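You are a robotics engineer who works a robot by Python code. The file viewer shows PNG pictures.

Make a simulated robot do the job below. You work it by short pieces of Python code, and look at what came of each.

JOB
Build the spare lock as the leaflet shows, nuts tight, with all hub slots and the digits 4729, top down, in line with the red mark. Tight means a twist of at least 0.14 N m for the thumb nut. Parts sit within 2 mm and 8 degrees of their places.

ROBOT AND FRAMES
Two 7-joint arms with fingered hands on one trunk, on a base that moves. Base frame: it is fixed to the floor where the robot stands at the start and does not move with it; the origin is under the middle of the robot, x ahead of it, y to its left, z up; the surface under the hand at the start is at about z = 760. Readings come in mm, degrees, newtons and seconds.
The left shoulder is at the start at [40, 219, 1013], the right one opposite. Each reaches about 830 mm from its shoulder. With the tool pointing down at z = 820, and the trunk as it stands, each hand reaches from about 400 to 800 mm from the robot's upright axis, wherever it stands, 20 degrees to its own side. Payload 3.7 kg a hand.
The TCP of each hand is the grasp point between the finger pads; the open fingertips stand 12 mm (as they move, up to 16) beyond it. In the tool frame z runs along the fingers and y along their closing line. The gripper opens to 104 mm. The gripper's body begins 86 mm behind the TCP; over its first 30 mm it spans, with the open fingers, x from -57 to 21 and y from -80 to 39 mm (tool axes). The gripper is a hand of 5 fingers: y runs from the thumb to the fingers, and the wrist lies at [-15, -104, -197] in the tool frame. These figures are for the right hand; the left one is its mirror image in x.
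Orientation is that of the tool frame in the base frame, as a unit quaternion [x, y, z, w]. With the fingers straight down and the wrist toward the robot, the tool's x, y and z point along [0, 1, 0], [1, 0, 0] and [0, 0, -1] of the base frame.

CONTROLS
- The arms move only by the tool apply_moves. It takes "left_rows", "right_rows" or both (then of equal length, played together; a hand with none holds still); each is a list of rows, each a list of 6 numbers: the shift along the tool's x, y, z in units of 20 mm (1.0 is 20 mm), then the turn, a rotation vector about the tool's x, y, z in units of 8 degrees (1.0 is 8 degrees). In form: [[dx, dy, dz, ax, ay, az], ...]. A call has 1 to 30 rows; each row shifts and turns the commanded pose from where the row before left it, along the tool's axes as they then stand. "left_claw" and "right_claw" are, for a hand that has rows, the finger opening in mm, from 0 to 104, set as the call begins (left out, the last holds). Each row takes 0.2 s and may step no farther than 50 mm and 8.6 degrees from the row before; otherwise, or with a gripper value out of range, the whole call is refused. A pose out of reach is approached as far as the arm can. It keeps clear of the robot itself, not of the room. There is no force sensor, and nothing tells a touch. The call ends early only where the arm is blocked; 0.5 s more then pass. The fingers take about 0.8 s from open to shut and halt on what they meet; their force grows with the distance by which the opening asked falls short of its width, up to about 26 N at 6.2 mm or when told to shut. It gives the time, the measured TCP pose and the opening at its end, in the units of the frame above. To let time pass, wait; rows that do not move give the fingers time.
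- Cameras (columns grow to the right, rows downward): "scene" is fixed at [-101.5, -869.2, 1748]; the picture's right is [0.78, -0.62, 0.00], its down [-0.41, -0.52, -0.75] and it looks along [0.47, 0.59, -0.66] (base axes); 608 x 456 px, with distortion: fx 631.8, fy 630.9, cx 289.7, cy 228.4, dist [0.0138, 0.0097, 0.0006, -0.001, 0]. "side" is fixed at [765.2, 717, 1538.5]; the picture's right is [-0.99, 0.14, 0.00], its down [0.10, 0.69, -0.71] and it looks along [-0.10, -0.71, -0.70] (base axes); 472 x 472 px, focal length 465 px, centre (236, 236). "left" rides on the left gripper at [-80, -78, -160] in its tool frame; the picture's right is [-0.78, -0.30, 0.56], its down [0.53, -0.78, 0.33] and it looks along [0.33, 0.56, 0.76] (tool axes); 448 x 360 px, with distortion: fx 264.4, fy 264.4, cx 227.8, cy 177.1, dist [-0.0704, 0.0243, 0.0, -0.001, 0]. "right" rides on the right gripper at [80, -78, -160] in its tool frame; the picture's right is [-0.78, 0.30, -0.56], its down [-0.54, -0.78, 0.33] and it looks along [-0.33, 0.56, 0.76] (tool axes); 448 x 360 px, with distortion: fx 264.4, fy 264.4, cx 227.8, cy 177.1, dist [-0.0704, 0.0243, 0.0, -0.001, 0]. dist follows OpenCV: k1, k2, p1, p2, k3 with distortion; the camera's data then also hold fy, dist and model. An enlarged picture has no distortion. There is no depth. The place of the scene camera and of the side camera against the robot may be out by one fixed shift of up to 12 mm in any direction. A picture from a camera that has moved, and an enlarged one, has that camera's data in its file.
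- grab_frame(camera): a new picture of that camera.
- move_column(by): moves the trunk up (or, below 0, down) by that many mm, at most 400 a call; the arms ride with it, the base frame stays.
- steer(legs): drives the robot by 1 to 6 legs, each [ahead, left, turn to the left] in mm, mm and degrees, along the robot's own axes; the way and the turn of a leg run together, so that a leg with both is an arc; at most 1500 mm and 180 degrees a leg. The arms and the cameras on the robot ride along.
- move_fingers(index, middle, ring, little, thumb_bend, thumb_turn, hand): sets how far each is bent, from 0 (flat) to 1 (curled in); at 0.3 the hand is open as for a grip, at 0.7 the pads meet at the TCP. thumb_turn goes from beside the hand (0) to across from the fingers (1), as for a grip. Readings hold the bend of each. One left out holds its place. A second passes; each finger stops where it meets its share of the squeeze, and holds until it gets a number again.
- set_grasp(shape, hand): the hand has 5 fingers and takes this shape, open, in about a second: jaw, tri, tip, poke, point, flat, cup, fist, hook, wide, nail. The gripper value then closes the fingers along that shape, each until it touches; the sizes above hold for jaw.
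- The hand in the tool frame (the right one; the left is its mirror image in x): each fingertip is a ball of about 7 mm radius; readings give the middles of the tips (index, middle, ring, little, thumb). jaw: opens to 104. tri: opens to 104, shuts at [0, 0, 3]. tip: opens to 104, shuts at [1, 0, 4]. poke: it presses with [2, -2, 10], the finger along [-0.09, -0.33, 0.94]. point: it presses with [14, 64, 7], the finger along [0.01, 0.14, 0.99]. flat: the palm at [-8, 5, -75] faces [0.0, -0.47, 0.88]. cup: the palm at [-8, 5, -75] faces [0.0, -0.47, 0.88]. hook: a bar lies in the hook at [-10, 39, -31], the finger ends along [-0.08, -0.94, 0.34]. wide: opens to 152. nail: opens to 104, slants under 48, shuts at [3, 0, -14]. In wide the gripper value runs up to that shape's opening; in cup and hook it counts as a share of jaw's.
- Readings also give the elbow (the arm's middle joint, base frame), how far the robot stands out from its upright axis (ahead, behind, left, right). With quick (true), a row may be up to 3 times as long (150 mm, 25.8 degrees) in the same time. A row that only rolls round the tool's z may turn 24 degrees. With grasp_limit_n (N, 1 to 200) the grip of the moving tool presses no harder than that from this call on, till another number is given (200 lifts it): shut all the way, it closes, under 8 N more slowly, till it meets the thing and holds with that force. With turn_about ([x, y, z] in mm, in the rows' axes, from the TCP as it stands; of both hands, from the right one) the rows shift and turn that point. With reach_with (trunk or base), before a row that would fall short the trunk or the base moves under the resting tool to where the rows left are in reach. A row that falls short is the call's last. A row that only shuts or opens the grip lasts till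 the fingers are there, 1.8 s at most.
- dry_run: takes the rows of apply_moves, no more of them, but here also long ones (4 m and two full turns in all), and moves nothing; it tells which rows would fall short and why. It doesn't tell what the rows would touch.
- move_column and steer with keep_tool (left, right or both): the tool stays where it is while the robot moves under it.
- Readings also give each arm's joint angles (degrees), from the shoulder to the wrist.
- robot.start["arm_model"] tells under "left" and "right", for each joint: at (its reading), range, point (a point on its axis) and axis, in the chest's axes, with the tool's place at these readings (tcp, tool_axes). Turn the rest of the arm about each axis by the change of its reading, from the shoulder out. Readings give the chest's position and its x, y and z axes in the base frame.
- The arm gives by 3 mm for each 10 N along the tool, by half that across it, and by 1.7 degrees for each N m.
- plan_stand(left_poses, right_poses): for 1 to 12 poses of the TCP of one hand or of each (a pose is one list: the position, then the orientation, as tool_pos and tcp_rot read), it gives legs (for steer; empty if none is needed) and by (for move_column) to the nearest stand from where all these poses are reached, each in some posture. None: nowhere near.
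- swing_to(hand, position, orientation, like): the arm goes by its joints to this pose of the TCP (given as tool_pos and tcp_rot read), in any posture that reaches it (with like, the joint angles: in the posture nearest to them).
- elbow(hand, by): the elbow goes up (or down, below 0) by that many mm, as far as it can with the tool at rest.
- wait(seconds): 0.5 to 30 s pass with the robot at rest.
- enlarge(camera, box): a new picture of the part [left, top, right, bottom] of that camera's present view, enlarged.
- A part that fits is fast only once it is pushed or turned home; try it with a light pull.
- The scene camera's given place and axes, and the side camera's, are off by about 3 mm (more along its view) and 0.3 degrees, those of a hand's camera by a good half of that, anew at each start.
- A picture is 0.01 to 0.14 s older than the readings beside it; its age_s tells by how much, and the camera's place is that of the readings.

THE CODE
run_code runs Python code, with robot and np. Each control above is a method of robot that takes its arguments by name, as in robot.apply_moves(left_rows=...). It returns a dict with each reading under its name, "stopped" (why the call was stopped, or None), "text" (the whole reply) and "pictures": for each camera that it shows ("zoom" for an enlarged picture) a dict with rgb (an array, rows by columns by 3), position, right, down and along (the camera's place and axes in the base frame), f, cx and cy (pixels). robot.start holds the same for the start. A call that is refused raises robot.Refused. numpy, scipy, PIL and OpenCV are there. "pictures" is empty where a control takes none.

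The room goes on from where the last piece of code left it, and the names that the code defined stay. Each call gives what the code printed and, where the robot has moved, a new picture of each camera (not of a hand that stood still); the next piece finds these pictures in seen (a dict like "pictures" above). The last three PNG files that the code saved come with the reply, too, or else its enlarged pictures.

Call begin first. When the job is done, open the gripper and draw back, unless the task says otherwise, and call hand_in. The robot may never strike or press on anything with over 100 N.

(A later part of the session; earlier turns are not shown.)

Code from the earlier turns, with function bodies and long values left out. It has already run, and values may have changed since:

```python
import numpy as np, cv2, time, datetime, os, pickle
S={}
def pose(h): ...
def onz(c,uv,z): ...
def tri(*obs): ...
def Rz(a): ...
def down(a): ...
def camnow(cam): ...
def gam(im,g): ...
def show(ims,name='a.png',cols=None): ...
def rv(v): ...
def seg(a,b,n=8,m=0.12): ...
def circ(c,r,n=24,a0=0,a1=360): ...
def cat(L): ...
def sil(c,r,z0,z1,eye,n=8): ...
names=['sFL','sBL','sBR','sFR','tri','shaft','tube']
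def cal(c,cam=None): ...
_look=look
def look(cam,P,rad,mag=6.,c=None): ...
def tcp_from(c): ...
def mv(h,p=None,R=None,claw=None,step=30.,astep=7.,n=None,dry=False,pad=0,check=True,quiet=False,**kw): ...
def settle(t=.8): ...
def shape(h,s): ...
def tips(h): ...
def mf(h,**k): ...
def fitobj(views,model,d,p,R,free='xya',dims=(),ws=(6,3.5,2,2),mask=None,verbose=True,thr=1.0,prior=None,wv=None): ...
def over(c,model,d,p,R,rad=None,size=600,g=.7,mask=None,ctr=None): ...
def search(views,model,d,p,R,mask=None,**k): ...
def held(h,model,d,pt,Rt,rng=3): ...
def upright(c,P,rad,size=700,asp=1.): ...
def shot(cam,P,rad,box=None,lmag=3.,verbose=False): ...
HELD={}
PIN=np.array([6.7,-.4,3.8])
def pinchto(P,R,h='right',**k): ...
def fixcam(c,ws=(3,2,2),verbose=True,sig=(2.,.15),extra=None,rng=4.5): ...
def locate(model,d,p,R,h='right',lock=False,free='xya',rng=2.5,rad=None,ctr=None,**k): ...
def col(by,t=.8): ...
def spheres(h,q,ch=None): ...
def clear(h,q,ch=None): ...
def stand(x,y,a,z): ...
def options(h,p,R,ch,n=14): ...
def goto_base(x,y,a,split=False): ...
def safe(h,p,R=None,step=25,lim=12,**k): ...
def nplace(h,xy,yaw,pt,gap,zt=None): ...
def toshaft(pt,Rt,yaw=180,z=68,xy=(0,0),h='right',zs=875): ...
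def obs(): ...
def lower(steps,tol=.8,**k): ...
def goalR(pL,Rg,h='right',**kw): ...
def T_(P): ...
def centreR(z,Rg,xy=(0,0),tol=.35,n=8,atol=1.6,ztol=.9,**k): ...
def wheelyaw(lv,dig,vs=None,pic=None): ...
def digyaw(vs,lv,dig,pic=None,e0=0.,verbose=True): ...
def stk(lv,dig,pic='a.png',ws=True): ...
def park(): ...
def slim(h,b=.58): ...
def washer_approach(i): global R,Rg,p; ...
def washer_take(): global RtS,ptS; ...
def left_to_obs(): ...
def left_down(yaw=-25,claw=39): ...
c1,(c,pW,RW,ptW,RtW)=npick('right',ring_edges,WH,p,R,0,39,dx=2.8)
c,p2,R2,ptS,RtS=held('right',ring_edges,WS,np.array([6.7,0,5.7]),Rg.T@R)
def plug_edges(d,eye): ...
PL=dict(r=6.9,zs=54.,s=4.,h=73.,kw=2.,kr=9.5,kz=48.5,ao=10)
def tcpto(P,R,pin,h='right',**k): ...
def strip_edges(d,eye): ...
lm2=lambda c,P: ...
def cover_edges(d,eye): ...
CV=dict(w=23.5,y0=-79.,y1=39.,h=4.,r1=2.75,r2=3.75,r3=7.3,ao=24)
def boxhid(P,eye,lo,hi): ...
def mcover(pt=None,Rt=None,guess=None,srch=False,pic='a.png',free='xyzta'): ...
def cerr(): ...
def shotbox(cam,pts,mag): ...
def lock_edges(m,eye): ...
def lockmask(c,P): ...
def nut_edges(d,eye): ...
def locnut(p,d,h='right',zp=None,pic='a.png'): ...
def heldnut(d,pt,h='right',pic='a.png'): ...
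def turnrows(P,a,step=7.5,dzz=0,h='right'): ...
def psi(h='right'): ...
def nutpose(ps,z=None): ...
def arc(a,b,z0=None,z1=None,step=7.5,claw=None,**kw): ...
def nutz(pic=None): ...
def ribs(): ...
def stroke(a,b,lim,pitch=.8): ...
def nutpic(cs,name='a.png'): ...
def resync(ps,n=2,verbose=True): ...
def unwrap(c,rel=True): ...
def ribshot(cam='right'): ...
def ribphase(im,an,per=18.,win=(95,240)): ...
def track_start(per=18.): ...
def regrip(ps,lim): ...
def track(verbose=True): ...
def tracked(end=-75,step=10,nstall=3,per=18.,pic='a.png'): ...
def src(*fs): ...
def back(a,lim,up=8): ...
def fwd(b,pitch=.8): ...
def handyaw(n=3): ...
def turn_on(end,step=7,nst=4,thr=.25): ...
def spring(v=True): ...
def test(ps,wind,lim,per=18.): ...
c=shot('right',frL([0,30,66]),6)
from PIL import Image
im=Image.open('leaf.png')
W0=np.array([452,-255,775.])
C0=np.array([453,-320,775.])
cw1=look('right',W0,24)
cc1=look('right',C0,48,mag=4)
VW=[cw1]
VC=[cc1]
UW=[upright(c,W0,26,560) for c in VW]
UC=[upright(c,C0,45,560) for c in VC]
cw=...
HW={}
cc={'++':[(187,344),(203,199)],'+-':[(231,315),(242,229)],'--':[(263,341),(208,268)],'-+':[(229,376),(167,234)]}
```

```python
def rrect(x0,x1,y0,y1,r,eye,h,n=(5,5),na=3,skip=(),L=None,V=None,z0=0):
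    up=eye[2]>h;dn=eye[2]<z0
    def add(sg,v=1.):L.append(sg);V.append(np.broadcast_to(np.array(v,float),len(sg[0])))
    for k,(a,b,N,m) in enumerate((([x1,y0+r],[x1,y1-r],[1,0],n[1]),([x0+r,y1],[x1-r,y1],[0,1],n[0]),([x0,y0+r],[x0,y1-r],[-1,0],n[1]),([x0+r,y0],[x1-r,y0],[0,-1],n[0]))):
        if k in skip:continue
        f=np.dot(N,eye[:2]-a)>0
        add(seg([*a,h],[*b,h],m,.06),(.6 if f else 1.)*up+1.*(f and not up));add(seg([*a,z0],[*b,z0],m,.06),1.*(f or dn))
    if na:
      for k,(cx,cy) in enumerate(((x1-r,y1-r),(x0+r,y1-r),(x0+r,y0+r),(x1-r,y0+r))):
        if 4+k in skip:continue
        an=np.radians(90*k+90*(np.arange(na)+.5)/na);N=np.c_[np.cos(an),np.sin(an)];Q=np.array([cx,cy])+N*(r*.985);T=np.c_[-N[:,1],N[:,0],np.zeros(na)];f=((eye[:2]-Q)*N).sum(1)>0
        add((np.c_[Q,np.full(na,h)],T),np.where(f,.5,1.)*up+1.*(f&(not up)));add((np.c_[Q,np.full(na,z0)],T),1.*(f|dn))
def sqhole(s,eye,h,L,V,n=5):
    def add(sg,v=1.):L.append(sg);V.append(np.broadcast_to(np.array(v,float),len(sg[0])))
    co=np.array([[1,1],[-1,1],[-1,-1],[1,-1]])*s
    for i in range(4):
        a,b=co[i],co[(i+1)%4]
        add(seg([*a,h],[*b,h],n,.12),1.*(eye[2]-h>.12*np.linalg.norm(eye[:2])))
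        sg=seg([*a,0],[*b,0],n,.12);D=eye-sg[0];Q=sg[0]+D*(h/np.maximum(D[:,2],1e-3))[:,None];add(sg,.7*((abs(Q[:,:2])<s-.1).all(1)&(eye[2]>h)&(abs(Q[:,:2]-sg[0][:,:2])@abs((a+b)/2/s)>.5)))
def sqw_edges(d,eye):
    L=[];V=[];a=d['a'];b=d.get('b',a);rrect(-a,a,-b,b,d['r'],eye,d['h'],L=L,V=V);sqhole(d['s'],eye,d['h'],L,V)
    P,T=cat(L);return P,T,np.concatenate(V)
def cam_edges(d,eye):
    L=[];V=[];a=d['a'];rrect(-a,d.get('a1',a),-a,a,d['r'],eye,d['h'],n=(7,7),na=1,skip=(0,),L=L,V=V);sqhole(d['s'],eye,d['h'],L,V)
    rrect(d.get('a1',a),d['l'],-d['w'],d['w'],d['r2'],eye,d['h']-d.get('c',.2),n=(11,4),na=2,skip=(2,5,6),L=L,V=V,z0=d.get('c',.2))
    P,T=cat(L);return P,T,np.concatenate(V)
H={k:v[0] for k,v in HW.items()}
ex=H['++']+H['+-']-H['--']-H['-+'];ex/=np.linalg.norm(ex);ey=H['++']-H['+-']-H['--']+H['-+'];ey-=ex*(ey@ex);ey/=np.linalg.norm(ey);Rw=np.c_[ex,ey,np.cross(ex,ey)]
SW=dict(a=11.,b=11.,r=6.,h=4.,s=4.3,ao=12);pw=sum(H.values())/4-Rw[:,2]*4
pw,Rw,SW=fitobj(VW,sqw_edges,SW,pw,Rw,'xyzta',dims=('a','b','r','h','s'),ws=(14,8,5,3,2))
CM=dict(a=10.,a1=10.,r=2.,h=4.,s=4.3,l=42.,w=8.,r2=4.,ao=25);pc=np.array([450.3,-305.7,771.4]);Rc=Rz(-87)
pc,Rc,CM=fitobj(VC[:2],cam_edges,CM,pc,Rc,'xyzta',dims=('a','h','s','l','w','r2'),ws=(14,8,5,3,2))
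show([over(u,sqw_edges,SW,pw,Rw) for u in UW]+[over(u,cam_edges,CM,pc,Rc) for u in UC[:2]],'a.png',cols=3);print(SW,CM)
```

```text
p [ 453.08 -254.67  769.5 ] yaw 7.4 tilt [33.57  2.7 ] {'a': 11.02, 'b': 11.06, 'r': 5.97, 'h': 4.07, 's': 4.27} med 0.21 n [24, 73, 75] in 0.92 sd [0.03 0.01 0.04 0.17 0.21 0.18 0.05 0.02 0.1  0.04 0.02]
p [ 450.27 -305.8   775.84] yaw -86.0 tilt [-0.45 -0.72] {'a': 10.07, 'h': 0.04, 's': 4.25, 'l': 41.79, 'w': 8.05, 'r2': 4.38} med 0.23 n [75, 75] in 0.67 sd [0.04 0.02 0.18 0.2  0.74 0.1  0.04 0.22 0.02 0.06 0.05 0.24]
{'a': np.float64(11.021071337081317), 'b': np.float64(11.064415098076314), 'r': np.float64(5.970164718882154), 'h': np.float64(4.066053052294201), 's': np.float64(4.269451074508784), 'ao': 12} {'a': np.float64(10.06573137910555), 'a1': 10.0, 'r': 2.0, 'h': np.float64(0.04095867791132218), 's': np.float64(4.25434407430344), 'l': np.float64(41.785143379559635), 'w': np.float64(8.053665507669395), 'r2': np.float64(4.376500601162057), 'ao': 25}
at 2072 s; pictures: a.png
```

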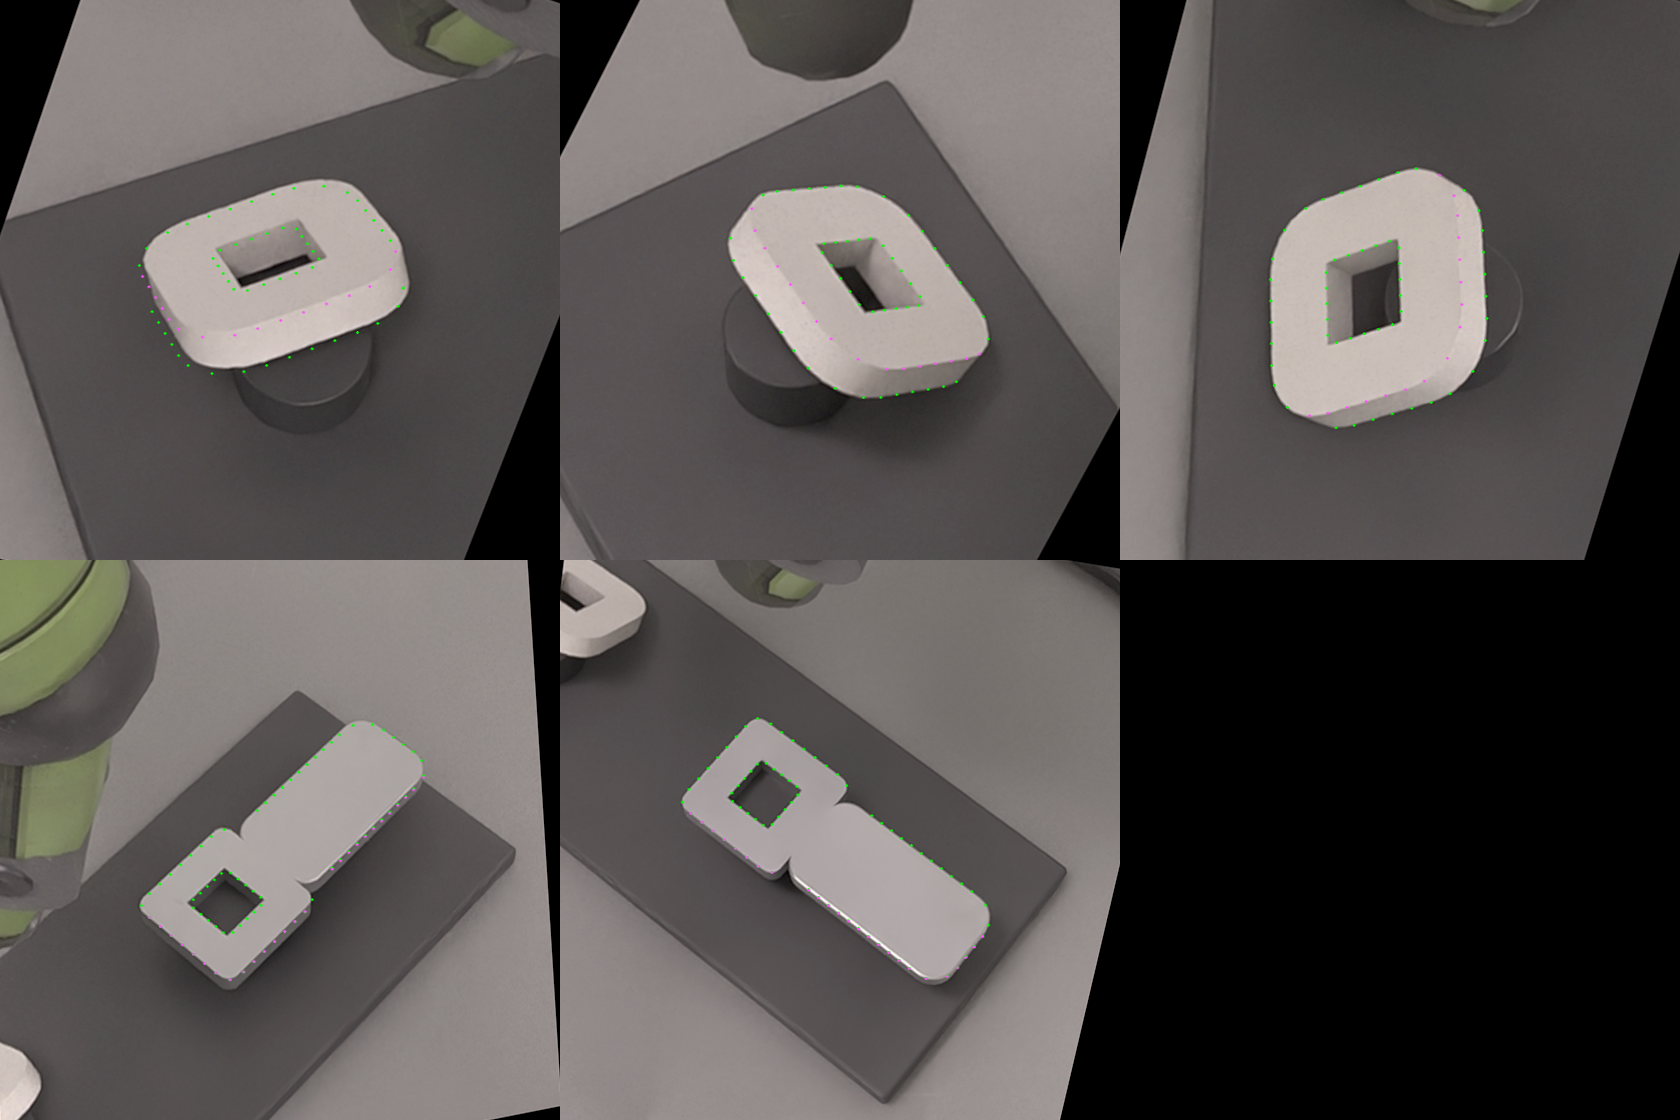

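```python
SW.update(a=11.03,b=11.03,r=6.,h=4.,s=4.27)
def ped_edges(d,eye):
    L=[];V=[]
    def add(sg,v=1.):L.append(sg);V.append(np.broadcast_to(np.array(v,float),len(sg[0])))
    az=np.degrees(np.arctan2(eye[1],eye[0]))
    add(circ([0,0,0],d['r'],14,100,260));add(circ([0,0,-d['h']],d['r'],12,az-70,az+70));add(sil([0,0],d['r'],-d['h']+1,-1,eye,4))
    P,T=cat(L);return P,T,np.concatenate(V)
print(tri((UW[0],(305,403)),(UW[1],(168,345))),onz(UW[0],(305,403),771),onz(UW[0],(305,433),763),onz(UW[1],(225,388),771),onz(UW[1],(225,426),763),onz(UW[2],(402,300),771))
G=[dict(u,rgb=gam(u['rgb'],.45)) for u in UW]
pp=np.array([446.,-256,771.]);PD=dict(r=6.2,h=8.,ao=7)
show([over(u,ped_edges,PD,pp,np.eye(3)) for u in UW],'a.png',cols=3)
CM.update(h=3.5,a=10.05,s=4.27,l=41.9,w=8.05,r2=4.3);pc2=pc-[0,0,3.5]
show([over(upright(c,pc,22,800),cam_edges,CM,pc2,Rc) for c in VC[:2]],'b.png')
```

```text
(array([ 440.88, -254.55,  770.77]), [0.28, 0.28]) [ 441.08 -254.47  771.  ] [ 441.05 -254.53  763.  ] [ 443.47 -261.19  771.  ] [ 443.44 -260.92  763.  ] [ 440.51 -255.65  771.  ]
at 2072 s; pictures: a.png, b.png
```

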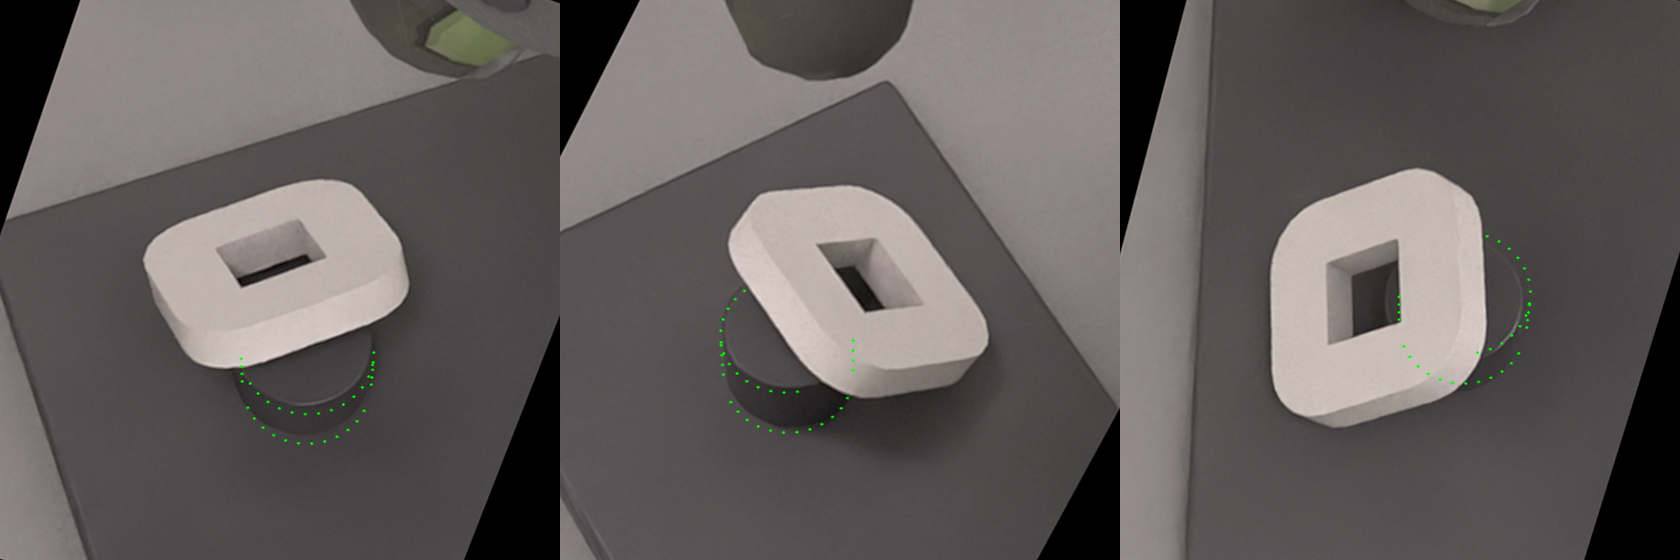

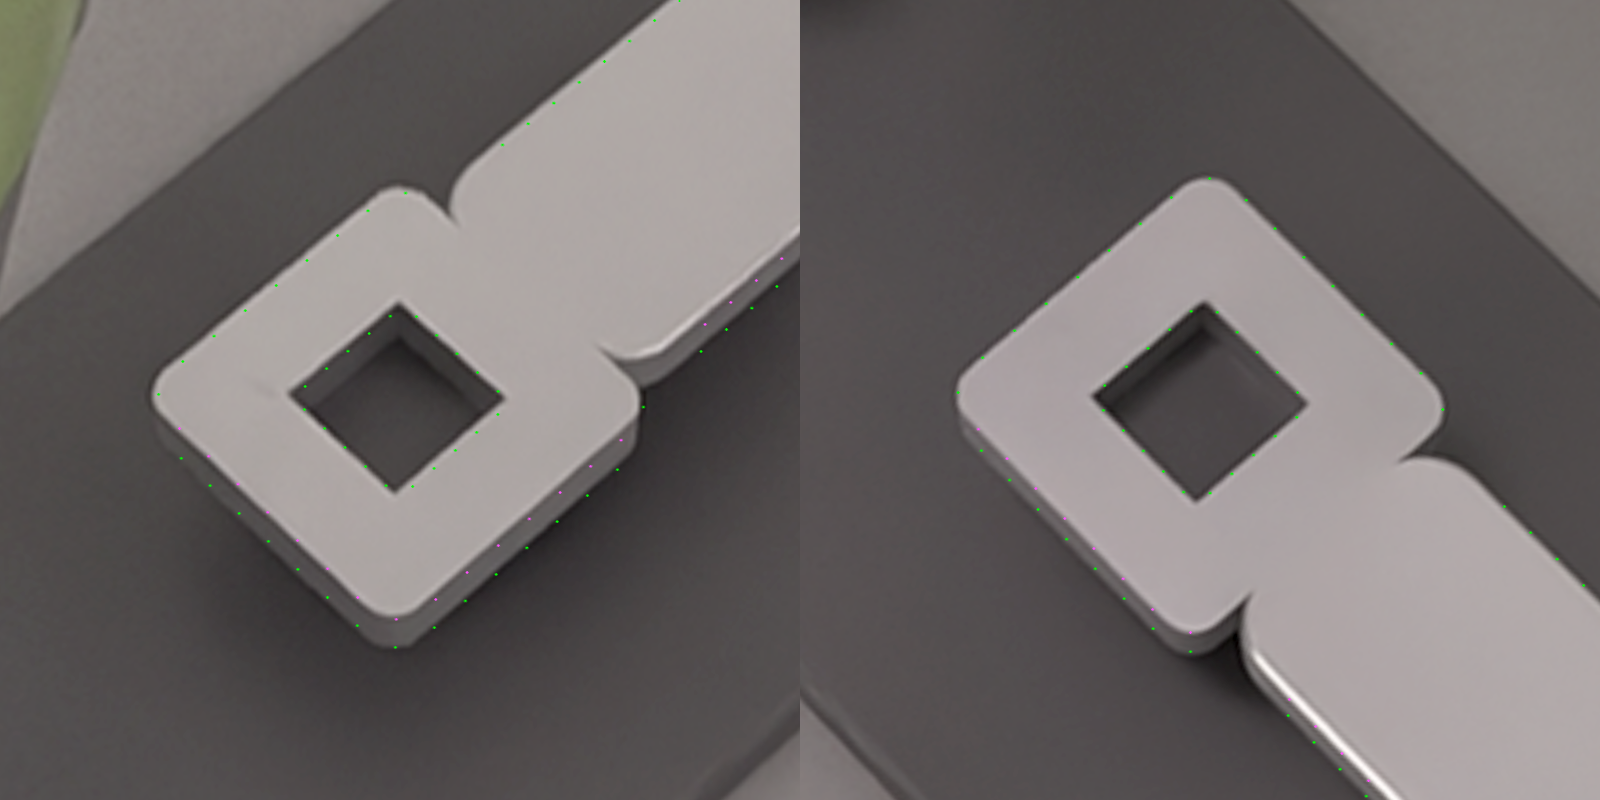

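```python
CM.update(h=4.);PED=np.array([446.9,-255.9,771.])
shape('right','tip');slim('right')
Rg=down(97.4);ctrW=pw+Rw[:,2]*2
mv('right',ctrW-Rg@PIN+[0,0,50],Rg,step=20,quiet=True);mv('right',ctrW-Rg@PIN+[0,0,20],Rg,step=8);settle(.8)
pw,Rw=locate(sqw_edges,SW,pw,Rw,free='xya');show(over(upright(HELD['vs'][0],pw,24,700),sqw_edges,SW,pw,Rw),'a.png')
```

```text
w 39.4 index [5.4, 27.5, 4.6] thumb [7.3, -25.5, 2.8] bend [0.52, 0.95, 0.95, 0.95, 0.54, 0.97]
right at [ 460.4 -255.9  792.5] err [-0.45 -2.59 -2.42] ang [0.11 0.12 0.28] w 34.7 q [ 89  60 -96  88 126 -72 -76]
Traceback (most recent call last):
  File "code253", line 5, in <module>
    pw,Rw=locate(sqw_edges,SW,pw,Rw,free='xya');show(over(upright(HELD['vs'][0],pw,24,700),sqw_edges,SW,pw,Rw),'a.png')
          ~~~~~~^^^^^^^^^^^^^^^^^^^^^^^^^^^^^^^
  File "code85", line 5, in locate
    c=shot(h,p+R@ctr,rad) if lock else look(h,p+R@ctr,rad)
                                       ~~~~^^^^^^^^^^^^^^^
TypeError: 'list' object is not callable
at 2083 s; pictures: scene, right, side
```

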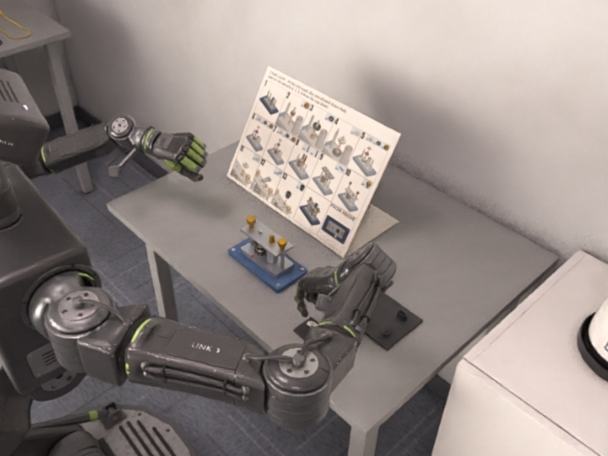

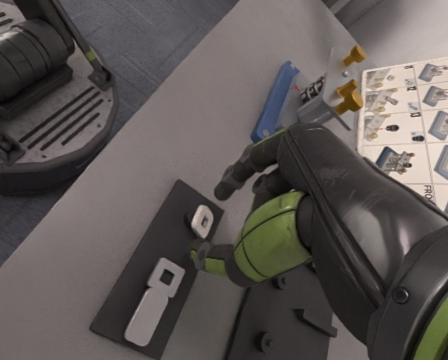

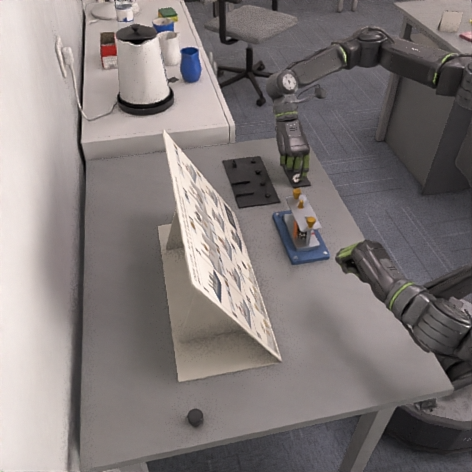

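```python
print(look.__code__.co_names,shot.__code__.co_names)
import types
new=['VW','VC','UW','UC','H','HW','G','cw','cc','ex','ey','pp','PD','pc','Rc','pw','Rw','SW','CM','W0','C0','PED','im','back','fwd','test','spring','src','a','b','n','f','c','d','d_','w','ps','yw','pn','q0','c0','P0','P1','k','v','sa','tp','tR','p_','R_','pg','pt','Rt','handyaw','rrect','sqhole','turn_on']
for nm,fn in list(globals().items()):
    if isinstance(fn,types.FunctionType):
        def names(co):
            s=set(co.co_names)
            for k_ in co.co_consts:
                if isinstance(k_,types.CodeType):s|=names(k_)
            return s
        u=names(fn.__code__)&set(new)
        if u:print(nm,u)
```

```text
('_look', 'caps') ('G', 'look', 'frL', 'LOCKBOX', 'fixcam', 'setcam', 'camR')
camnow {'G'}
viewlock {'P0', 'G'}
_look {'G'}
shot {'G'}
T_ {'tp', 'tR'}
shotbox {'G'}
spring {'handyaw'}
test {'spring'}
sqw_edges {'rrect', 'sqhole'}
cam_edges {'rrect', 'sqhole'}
at 2083 s; pictures: none, as the robot has not moved
```

```python
import dis,io,contextlib
for fn in (camnow,_look,shot,shotbox):
    ins=list(dis.get_instructions(fn))
    for i,x in enumerate(ins):
        if x.argval=='G':print(fn.__name__,[(y.opname[:10],y.argrepr) for y in ins[i:i+9]])
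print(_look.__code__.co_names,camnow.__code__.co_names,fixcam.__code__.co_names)
import linecache
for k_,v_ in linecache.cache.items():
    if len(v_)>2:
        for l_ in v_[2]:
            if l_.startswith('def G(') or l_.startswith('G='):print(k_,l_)
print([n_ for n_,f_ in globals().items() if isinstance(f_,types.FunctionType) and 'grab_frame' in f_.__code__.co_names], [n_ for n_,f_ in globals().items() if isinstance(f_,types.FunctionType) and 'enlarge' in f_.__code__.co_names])
```

```text
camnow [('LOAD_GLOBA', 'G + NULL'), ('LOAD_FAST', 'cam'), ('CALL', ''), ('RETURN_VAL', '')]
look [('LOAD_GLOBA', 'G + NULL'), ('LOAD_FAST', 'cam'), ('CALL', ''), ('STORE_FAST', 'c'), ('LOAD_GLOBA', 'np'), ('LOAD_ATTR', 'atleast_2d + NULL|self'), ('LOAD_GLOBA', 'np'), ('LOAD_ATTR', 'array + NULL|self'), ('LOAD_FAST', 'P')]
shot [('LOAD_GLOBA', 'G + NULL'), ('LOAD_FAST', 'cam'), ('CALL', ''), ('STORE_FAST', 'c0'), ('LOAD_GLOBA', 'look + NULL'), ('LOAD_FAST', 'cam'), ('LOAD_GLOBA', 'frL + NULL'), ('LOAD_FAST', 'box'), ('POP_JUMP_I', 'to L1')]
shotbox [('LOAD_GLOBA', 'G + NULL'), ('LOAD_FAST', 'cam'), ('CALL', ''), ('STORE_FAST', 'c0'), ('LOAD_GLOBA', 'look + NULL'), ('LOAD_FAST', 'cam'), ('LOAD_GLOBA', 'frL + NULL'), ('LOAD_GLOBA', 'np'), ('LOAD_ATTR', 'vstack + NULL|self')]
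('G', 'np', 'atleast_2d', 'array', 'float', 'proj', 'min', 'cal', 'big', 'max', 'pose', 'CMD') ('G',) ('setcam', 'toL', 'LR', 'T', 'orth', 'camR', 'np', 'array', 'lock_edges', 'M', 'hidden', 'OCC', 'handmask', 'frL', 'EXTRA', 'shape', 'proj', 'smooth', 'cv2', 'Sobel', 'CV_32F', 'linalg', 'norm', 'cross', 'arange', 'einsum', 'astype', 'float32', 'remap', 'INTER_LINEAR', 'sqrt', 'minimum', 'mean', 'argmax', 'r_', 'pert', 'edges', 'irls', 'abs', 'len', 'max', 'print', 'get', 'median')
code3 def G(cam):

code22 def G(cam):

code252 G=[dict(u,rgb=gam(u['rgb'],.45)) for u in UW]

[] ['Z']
at 2083 s; pictures: none, as the robot has not moved
```

```python
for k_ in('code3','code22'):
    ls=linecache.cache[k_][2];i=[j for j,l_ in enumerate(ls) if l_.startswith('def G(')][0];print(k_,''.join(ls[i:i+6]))
def findsrc(name):
    out=None
    for k_,v_ in linecache.cache.items():
        if k_.startswith('code') and len(v_)>2:
            ls=v_[2]
            for i,l_ in enumerate(ls):
                if l_.startswith('def %s('%name):
                    j=i+1
                    while j<len(ls) and (ls[j].startswith(' ') or not ls[j].strip()):j+=1
                    out=''.join(ls[i:j])
    return out
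for n_ in('measure','again','goal','goalR','centreR','shot','search','digyaw','left_down','left_to_obs','tips'):print(findsrc(n_))
```

```text
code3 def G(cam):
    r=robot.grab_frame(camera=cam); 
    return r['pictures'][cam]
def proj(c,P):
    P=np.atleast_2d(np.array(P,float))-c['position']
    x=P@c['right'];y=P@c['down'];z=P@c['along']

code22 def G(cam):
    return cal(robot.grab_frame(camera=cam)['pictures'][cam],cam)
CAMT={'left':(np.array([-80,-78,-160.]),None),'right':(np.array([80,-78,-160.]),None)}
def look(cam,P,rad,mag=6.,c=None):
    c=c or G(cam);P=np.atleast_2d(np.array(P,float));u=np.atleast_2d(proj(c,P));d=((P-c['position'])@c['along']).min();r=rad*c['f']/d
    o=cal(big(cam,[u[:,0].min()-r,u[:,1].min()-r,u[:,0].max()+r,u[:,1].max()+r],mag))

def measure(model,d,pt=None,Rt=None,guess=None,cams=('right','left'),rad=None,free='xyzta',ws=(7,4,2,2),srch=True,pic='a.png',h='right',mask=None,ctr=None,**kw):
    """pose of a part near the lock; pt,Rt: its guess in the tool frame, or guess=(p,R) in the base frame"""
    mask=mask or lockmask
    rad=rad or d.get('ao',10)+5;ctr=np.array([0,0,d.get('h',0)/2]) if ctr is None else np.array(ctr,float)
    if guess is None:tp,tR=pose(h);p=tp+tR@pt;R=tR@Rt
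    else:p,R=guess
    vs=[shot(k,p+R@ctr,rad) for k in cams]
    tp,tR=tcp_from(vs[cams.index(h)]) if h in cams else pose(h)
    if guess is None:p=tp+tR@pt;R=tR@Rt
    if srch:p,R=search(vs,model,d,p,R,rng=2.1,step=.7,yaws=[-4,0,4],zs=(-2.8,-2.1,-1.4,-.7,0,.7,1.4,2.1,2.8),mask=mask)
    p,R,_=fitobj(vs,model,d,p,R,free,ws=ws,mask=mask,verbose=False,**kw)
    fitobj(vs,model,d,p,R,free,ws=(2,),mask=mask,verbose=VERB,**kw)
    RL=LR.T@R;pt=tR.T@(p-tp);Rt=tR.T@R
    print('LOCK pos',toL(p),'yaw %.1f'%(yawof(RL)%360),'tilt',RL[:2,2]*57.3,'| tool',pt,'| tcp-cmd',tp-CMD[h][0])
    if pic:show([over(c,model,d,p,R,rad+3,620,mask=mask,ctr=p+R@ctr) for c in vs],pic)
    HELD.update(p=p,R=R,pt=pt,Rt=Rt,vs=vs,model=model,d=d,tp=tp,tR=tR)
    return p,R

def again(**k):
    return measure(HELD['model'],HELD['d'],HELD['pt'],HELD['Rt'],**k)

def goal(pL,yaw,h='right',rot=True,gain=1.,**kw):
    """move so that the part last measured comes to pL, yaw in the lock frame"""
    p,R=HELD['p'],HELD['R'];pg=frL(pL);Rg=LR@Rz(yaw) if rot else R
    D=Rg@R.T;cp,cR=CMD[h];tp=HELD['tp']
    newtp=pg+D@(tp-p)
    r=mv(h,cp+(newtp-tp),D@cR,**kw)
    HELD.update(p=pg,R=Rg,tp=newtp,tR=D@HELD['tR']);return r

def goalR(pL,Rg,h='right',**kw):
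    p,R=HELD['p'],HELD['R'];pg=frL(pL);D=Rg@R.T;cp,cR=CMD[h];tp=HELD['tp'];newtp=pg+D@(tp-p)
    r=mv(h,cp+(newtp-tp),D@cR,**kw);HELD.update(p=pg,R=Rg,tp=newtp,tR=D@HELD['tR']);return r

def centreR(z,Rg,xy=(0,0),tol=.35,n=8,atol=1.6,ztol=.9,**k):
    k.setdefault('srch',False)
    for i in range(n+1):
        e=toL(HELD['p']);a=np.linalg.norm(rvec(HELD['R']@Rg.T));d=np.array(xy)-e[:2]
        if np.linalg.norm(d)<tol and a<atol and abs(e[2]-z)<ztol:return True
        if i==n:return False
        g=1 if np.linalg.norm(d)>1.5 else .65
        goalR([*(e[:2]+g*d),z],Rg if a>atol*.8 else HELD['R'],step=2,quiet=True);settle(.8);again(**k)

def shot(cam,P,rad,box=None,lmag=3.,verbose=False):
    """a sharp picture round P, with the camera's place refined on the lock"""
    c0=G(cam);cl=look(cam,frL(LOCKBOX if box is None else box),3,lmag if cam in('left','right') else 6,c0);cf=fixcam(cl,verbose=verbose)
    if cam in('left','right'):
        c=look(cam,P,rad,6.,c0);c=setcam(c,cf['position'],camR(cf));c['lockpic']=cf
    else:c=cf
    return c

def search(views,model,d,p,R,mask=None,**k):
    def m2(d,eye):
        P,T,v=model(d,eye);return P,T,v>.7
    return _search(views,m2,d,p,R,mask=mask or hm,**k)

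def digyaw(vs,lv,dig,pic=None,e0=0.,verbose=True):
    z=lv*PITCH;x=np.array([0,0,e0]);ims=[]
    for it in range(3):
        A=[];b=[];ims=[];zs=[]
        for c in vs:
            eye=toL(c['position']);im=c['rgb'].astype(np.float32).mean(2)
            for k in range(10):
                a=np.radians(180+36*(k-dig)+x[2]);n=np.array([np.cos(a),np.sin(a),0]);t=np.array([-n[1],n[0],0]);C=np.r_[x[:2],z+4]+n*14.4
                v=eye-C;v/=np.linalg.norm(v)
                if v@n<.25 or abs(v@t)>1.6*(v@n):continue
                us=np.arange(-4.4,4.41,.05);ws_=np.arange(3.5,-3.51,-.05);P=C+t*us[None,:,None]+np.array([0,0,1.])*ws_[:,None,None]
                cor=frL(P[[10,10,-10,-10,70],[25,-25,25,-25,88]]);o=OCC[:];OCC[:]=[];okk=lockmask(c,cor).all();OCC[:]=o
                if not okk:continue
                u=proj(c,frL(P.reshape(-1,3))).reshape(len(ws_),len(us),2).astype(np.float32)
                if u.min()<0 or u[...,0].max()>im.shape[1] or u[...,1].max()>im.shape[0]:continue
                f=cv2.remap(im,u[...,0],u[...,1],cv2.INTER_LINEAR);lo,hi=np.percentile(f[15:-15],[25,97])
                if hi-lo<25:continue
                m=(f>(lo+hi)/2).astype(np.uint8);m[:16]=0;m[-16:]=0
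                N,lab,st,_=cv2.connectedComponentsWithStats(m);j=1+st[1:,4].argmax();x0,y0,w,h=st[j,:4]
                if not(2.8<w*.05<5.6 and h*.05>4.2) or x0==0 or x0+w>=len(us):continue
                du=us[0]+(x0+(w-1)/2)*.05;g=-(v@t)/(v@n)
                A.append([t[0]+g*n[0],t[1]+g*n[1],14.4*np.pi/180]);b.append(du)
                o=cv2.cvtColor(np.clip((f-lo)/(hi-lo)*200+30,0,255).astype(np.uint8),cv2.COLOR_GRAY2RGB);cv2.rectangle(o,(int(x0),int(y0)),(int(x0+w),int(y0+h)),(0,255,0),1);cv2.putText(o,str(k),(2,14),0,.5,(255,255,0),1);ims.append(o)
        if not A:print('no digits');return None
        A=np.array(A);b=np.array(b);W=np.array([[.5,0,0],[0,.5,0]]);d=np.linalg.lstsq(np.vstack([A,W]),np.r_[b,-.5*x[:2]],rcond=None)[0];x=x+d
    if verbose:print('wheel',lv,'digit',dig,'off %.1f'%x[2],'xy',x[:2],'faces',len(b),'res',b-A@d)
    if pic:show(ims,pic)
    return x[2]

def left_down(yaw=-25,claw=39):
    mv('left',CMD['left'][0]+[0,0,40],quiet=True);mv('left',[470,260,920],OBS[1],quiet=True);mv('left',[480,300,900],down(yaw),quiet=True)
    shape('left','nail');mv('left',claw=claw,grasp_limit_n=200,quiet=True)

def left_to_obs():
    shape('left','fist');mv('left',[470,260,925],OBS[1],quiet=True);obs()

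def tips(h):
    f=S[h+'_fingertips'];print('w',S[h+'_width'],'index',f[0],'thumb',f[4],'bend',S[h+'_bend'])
at 2083 s; pictures: none, as the robot has not moved
```

```python
def G(cam):
    return cal(robot.grab_frame(camera=cam)['pictures'][cam],cam)
for k_,v_ in linecache.cache.items():
    if k_.startswith('code') and len(v_)>2:
        t_=''.join(v_[2])
        if 'index=.665' in t_ or 'thumb_bend=.638' in t_:last=t_
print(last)
pw,Rw=locate(sqw_edges,SW,pw,Rw,free='xya');show(over(upright(HELD['vs'][0],pw,24,700),sqw_edges,SW,pw,Rw),'a.png');tips('right')
```

```text
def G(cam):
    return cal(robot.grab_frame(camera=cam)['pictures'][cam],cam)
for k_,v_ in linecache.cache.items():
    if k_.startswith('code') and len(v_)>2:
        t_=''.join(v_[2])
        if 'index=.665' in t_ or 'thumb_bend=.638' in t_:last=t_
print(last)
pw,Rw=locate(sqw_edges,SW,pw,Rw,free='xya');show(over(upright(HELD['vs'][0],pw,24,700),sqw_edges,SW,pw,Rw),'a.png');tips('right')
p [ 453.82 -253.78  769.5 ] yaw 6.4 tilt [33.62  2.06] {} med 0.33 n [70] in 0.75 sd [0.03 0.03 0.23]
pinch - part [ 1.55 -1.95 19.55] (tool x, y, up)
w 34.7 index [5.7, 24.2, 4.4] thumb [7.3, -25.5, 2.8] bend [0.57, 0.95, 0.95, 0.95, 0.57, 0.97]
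at 2083 s; pictures: a.png
```

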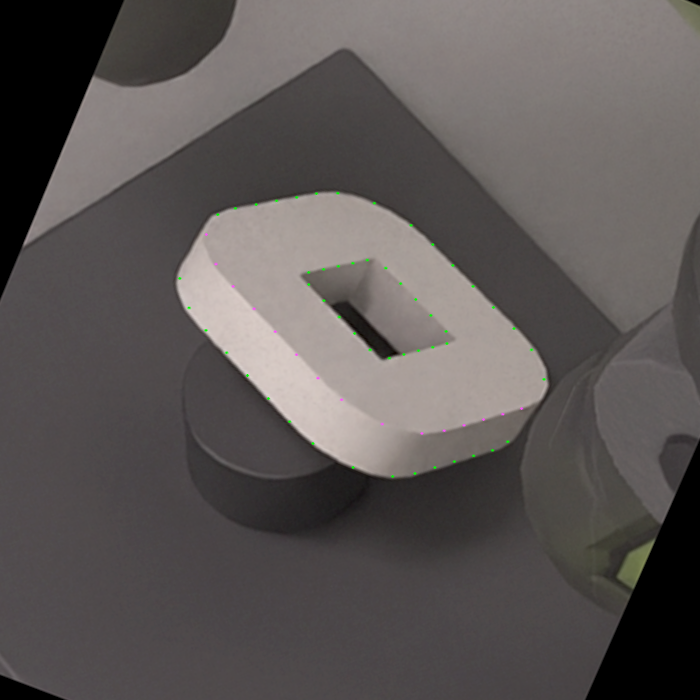

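```python
Rg=down(97.)
def wp():return pw+Rw@[-1.2,0,2]
pinchto(wp()+[0,0,6],Rg,step=4,quiet=True);settle(.8)
pw,Rw=locate(sqw_edges,SW,pw,Rw,free='xya')
pinchto(wp(),Rg,step=3,quiet=True);settle(.8)
pw,Rw=locate(sqw_edges,SW,pw,Rw,free='xya');show(over(upright(HELD['vs'][0],pw,24,700),sqw_edges,SW,pw,Rw),'a.png');tips('right')
print('pinch in washer frame',Rw.T@(HELD['tp']+HELD['tR']@PIN-pw))
```

```text
p [ 452.7 -253.5  769.5] yaw 7.1 tilt [33.59  2.47] {} med 0.28 n [71] in 0.93 sd [0.02 0.02 0.22]
pinch - part [ 0.91 -0.08  6.63] (tool x, y, up)
p [ 452.95 -255.16  769.5 ] yaw 7.2 tilt [33.58  2.56] {} med 0.25 n [72] in 0.97 sd [0.02 0.02 0.2 ]
pinch - part [0.92 0.24 1.66] (tool x, y, up)
w 34.5 index [5.7, 24.2, 4.4] thumb [7.3, -25.5, 2.8] bend [0.57, 0.95, 0.95, 0.95, 0.57, 0.97]
pinch in washer frame [-1.72  0.29  2.8 ]
at 2086 s; pictures: scene, right, side, a.png
```

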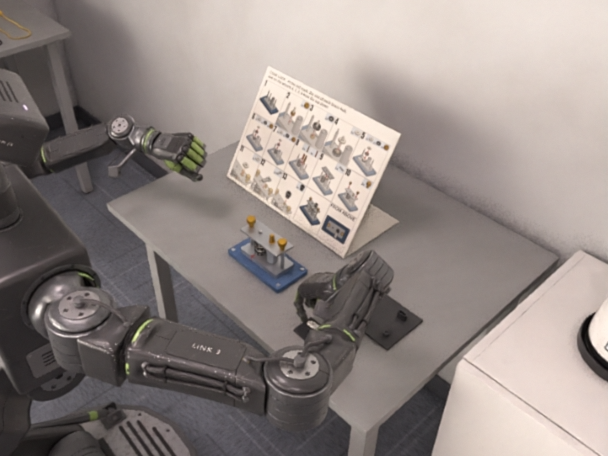

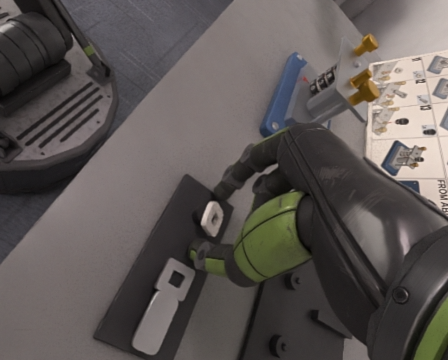

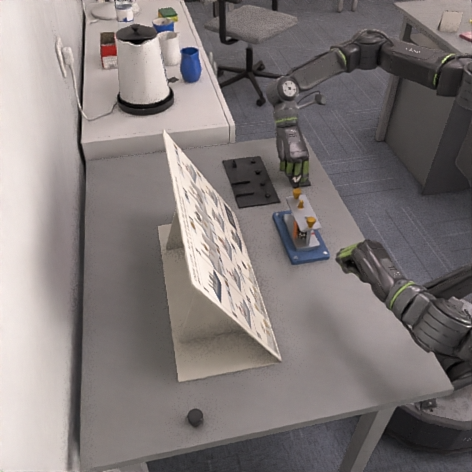

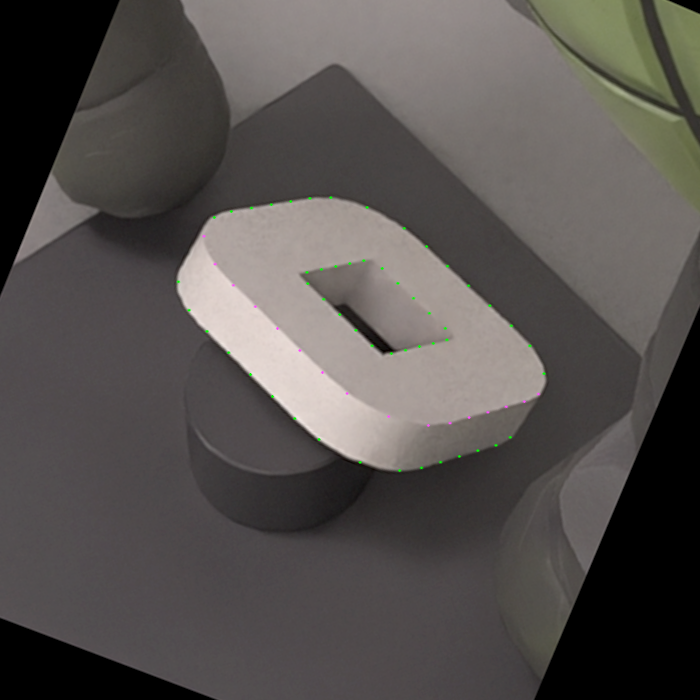

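```python
col(-.9);pw,Rw=locate(sqw_edges,SW,pw,Rw,free='xya');e=Rw.T@(HELD['tp']+HELD['tR']@PIN-pw);print('pinch in washer frame',e)
assert 1.2<e[2]<2.7
mf('right',index=.675,thumb_bend=.648,thumb_turn=.95);settle(1);tips('right')
c1=look('right',pw,20)
col(9);tips('right')
c,p2,R2,ptS,RtS=held('right',sqw_edges,SW,HELD['pt'],HELD['Rt'])
show([upright(c1,pw,24,620),over(upright(c,p2,24,620),sqw_edges,SW,p2,R2)],'a.png')
```

```text
col -0.9 chest [4.2, 2.0, 1026.1]
p [ 453.16 -254.33  769.5 ] yaw 7.1 tilt [33.58  2.51] {} med 0.28 n [72] in 0.93 sd [0.02 0.02 0.21]
pinch - part [0.28 0.45 1.44] (tool x, y, up)
pinch in washer frame [-1.07  0.5   2.99]
Traceback (most recent call last):
  File "code260", line 2, in <module>
    assert 1.2<e[2]<2.7
           ^^^^^^^^^^^^
AssertionError
at 2088 s; pictures: scene, side, 5584_zoom.png
```

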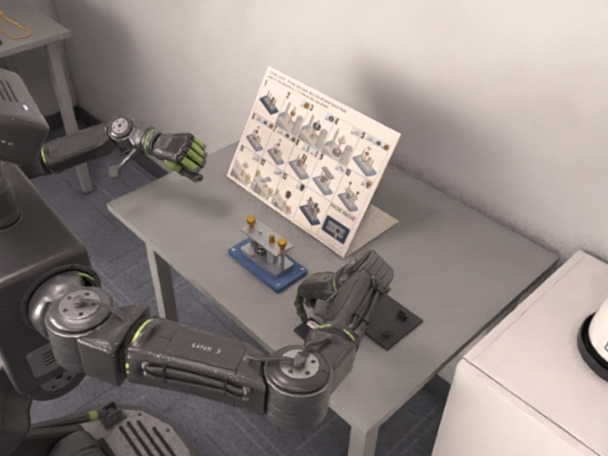

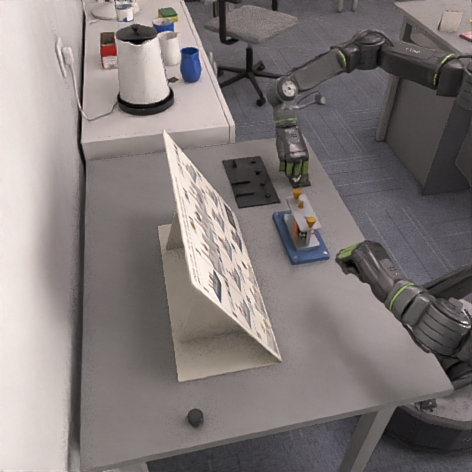

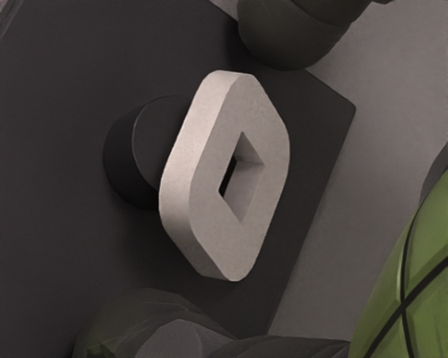

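```python
def relfit(p,R,model=sqw_edges,d=None,free='xyza',rad=20):
    d=d or SW;c=look('right',p+R@[0,0,2],rad);p,R=search([c],model,d,p,R,rng=2.5,yaws=[-3,0,3]);p,R,_=fitobj([c],model,d,p,R,free,ws=(8,5,3,2,2))
    tp,tR=tcp_from(c);HELD.update(p=p,R=R,tp=tp,tR=tR,vs=[c],model=model,d=d,pt=tR.T@(p-tp),Rt=tR.T@R)
    e=R.T@(tp+tR@PIN-p);print('pinch in part frame',e);return p,R,e
p1,R1,e=relfit(pw,Rw)
```

```text
p [ 452.86 -254.76  770.29] yaw 7.5 tilt [33.57  2.73] {} med 0.24 n [71] in 0.93 sd [0.1  0.14 0.27 0.21]
pinch in part frame [-0.32  0.85  2.55]
at 2088 s; pictures: 5587_zoom.png
```

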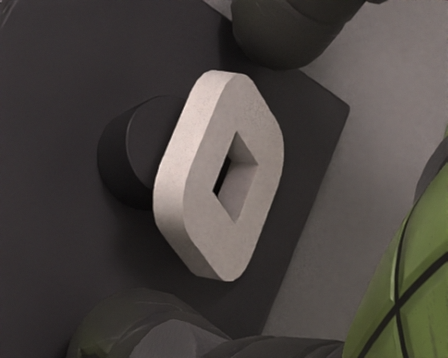

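```python
pinchto(p1+R1@[-1.2,.3,1.8],Rg,quiet=True);settle(.8);p1,R1,e=relfit(p1,R1)
if not 1.2<e[2]<2.5:
    pinchto(p1+R1@[-1.2,.3,1.9],Rg,quiet=True);settle(.8);p1,R1,e=relfit(p1,R1)
assert 1.0<e[2]<2.7
mf('right',index=.675,thumb_bend=.648,thumb_turn=.95);settle(1);tips('right')
c1=look('right',pw,20)
col(9);tips('right')
c,p2,R2,ptS,RtS=held('right',sqw_edges,SW,HELD['pt'],HELD['Rt'])
show([upright(c1,pw,24,620),over(upright(c,p2,24,620),sqw_edges,SW,p2,R2)],'a.png')
```

```text
p [ 453.58 -257.04  772.08] yaw 11.8 tilt [33.27  5.25] {} med 0.24 n [45] in 0.76 sd [0.25 0.31 0.58 0.43]
pinch in part frame [-0.98  2.    0.17]
p [ 453.92 -257.68  772.03] yaw 11.8 tilt [33.26  5.27] {} med 0.23 n [44] in 0.75 sd [0.2  0.28 0.49 0.39]
pinch in part frame [-0.8   0.17  0.61]
Traceback (most recent call last):
  File "code262", line 4, in <module>
    assert 1.0<e[2]<2.7
           ^^^^^^^^^^^^
AssertionError
at 2091 s; pictures: scene, side, 5591_zoom.png, 5595_zoom.png
```

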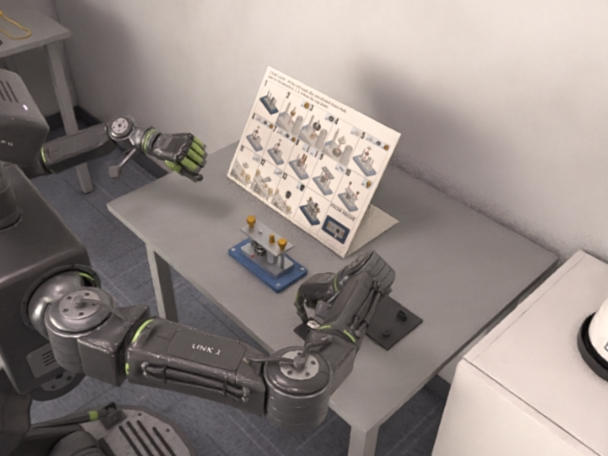

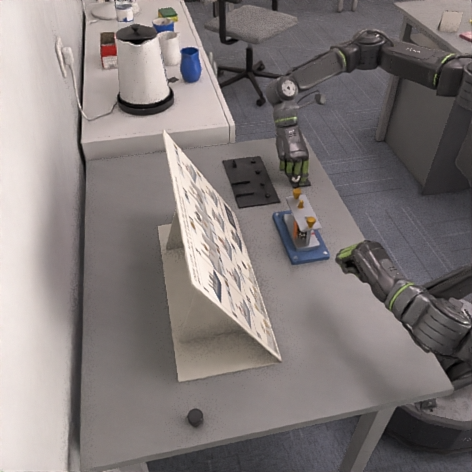

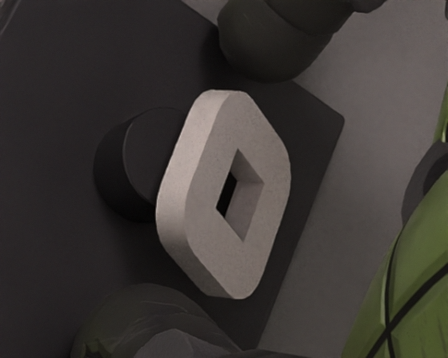

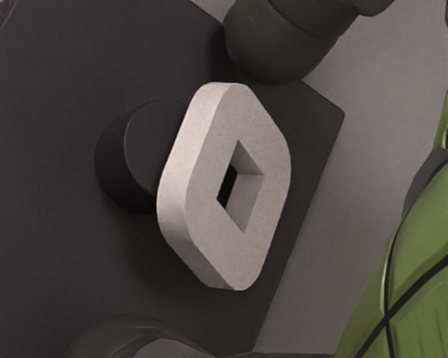

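```python
p1,R1,e=relfit(np.array([454.5,-255,769.]),Rw,free='xyzta');p1,R1,e=relfit(p1,R1,free='xyzta');c=HELD['vs'][0];tips('right');print(S['right_fingertips'],pose('right')[0])
show([over(upright(c,pw,30,760),sqw_edges,SW,p1,R1),over(upright(c,pw,30,760),ped_edges,dict(r=6.3,h=8,ao=7),PED,np.eye(3))],'a.png')
cs=look('side',pw,45);cs2=look('scene',pw,45);show([upright(cs,pw,45,700),upright(cs2,pw,45,700)],'b.png')
```

```text
p [ 454.7  -256.63  770.2 ] yaw 7.2 tilt [29.72  3.93] {} med 0.16 n [72] in 0.99 sd [0.14 0.19 0.34 0.22 0.13 0.24]
pinch in part frame [-2.5  -0.83  1.75]
p [ 454.73 -256.61  770.14] yaw 7.2 tilt [29.73  3.86] {} med 0.15 n [71] in 0.99 sd [0.12 0.17 0.31 0.22 0.14 0.25]
pinch in part frame [-2.55 -0.85  1.79]
w 35.4 index [6.3, 23.3, 4.2] thumb [8.1, -28.0, 3.0] bend [0.58, 0.95, 0.95, 0.95, 0.55, 0.96]
[[6.3, 23.3, 4.2], [-10.2, -12.4, -49.4], [-24.3, -13.8, -53.9], [-34.2, -13.8, -60.5], [8.1, -28.0, 3.0]] [ 460.9 -254.8  777.1]
at 2091 s; pictures: a.png, b.png
```

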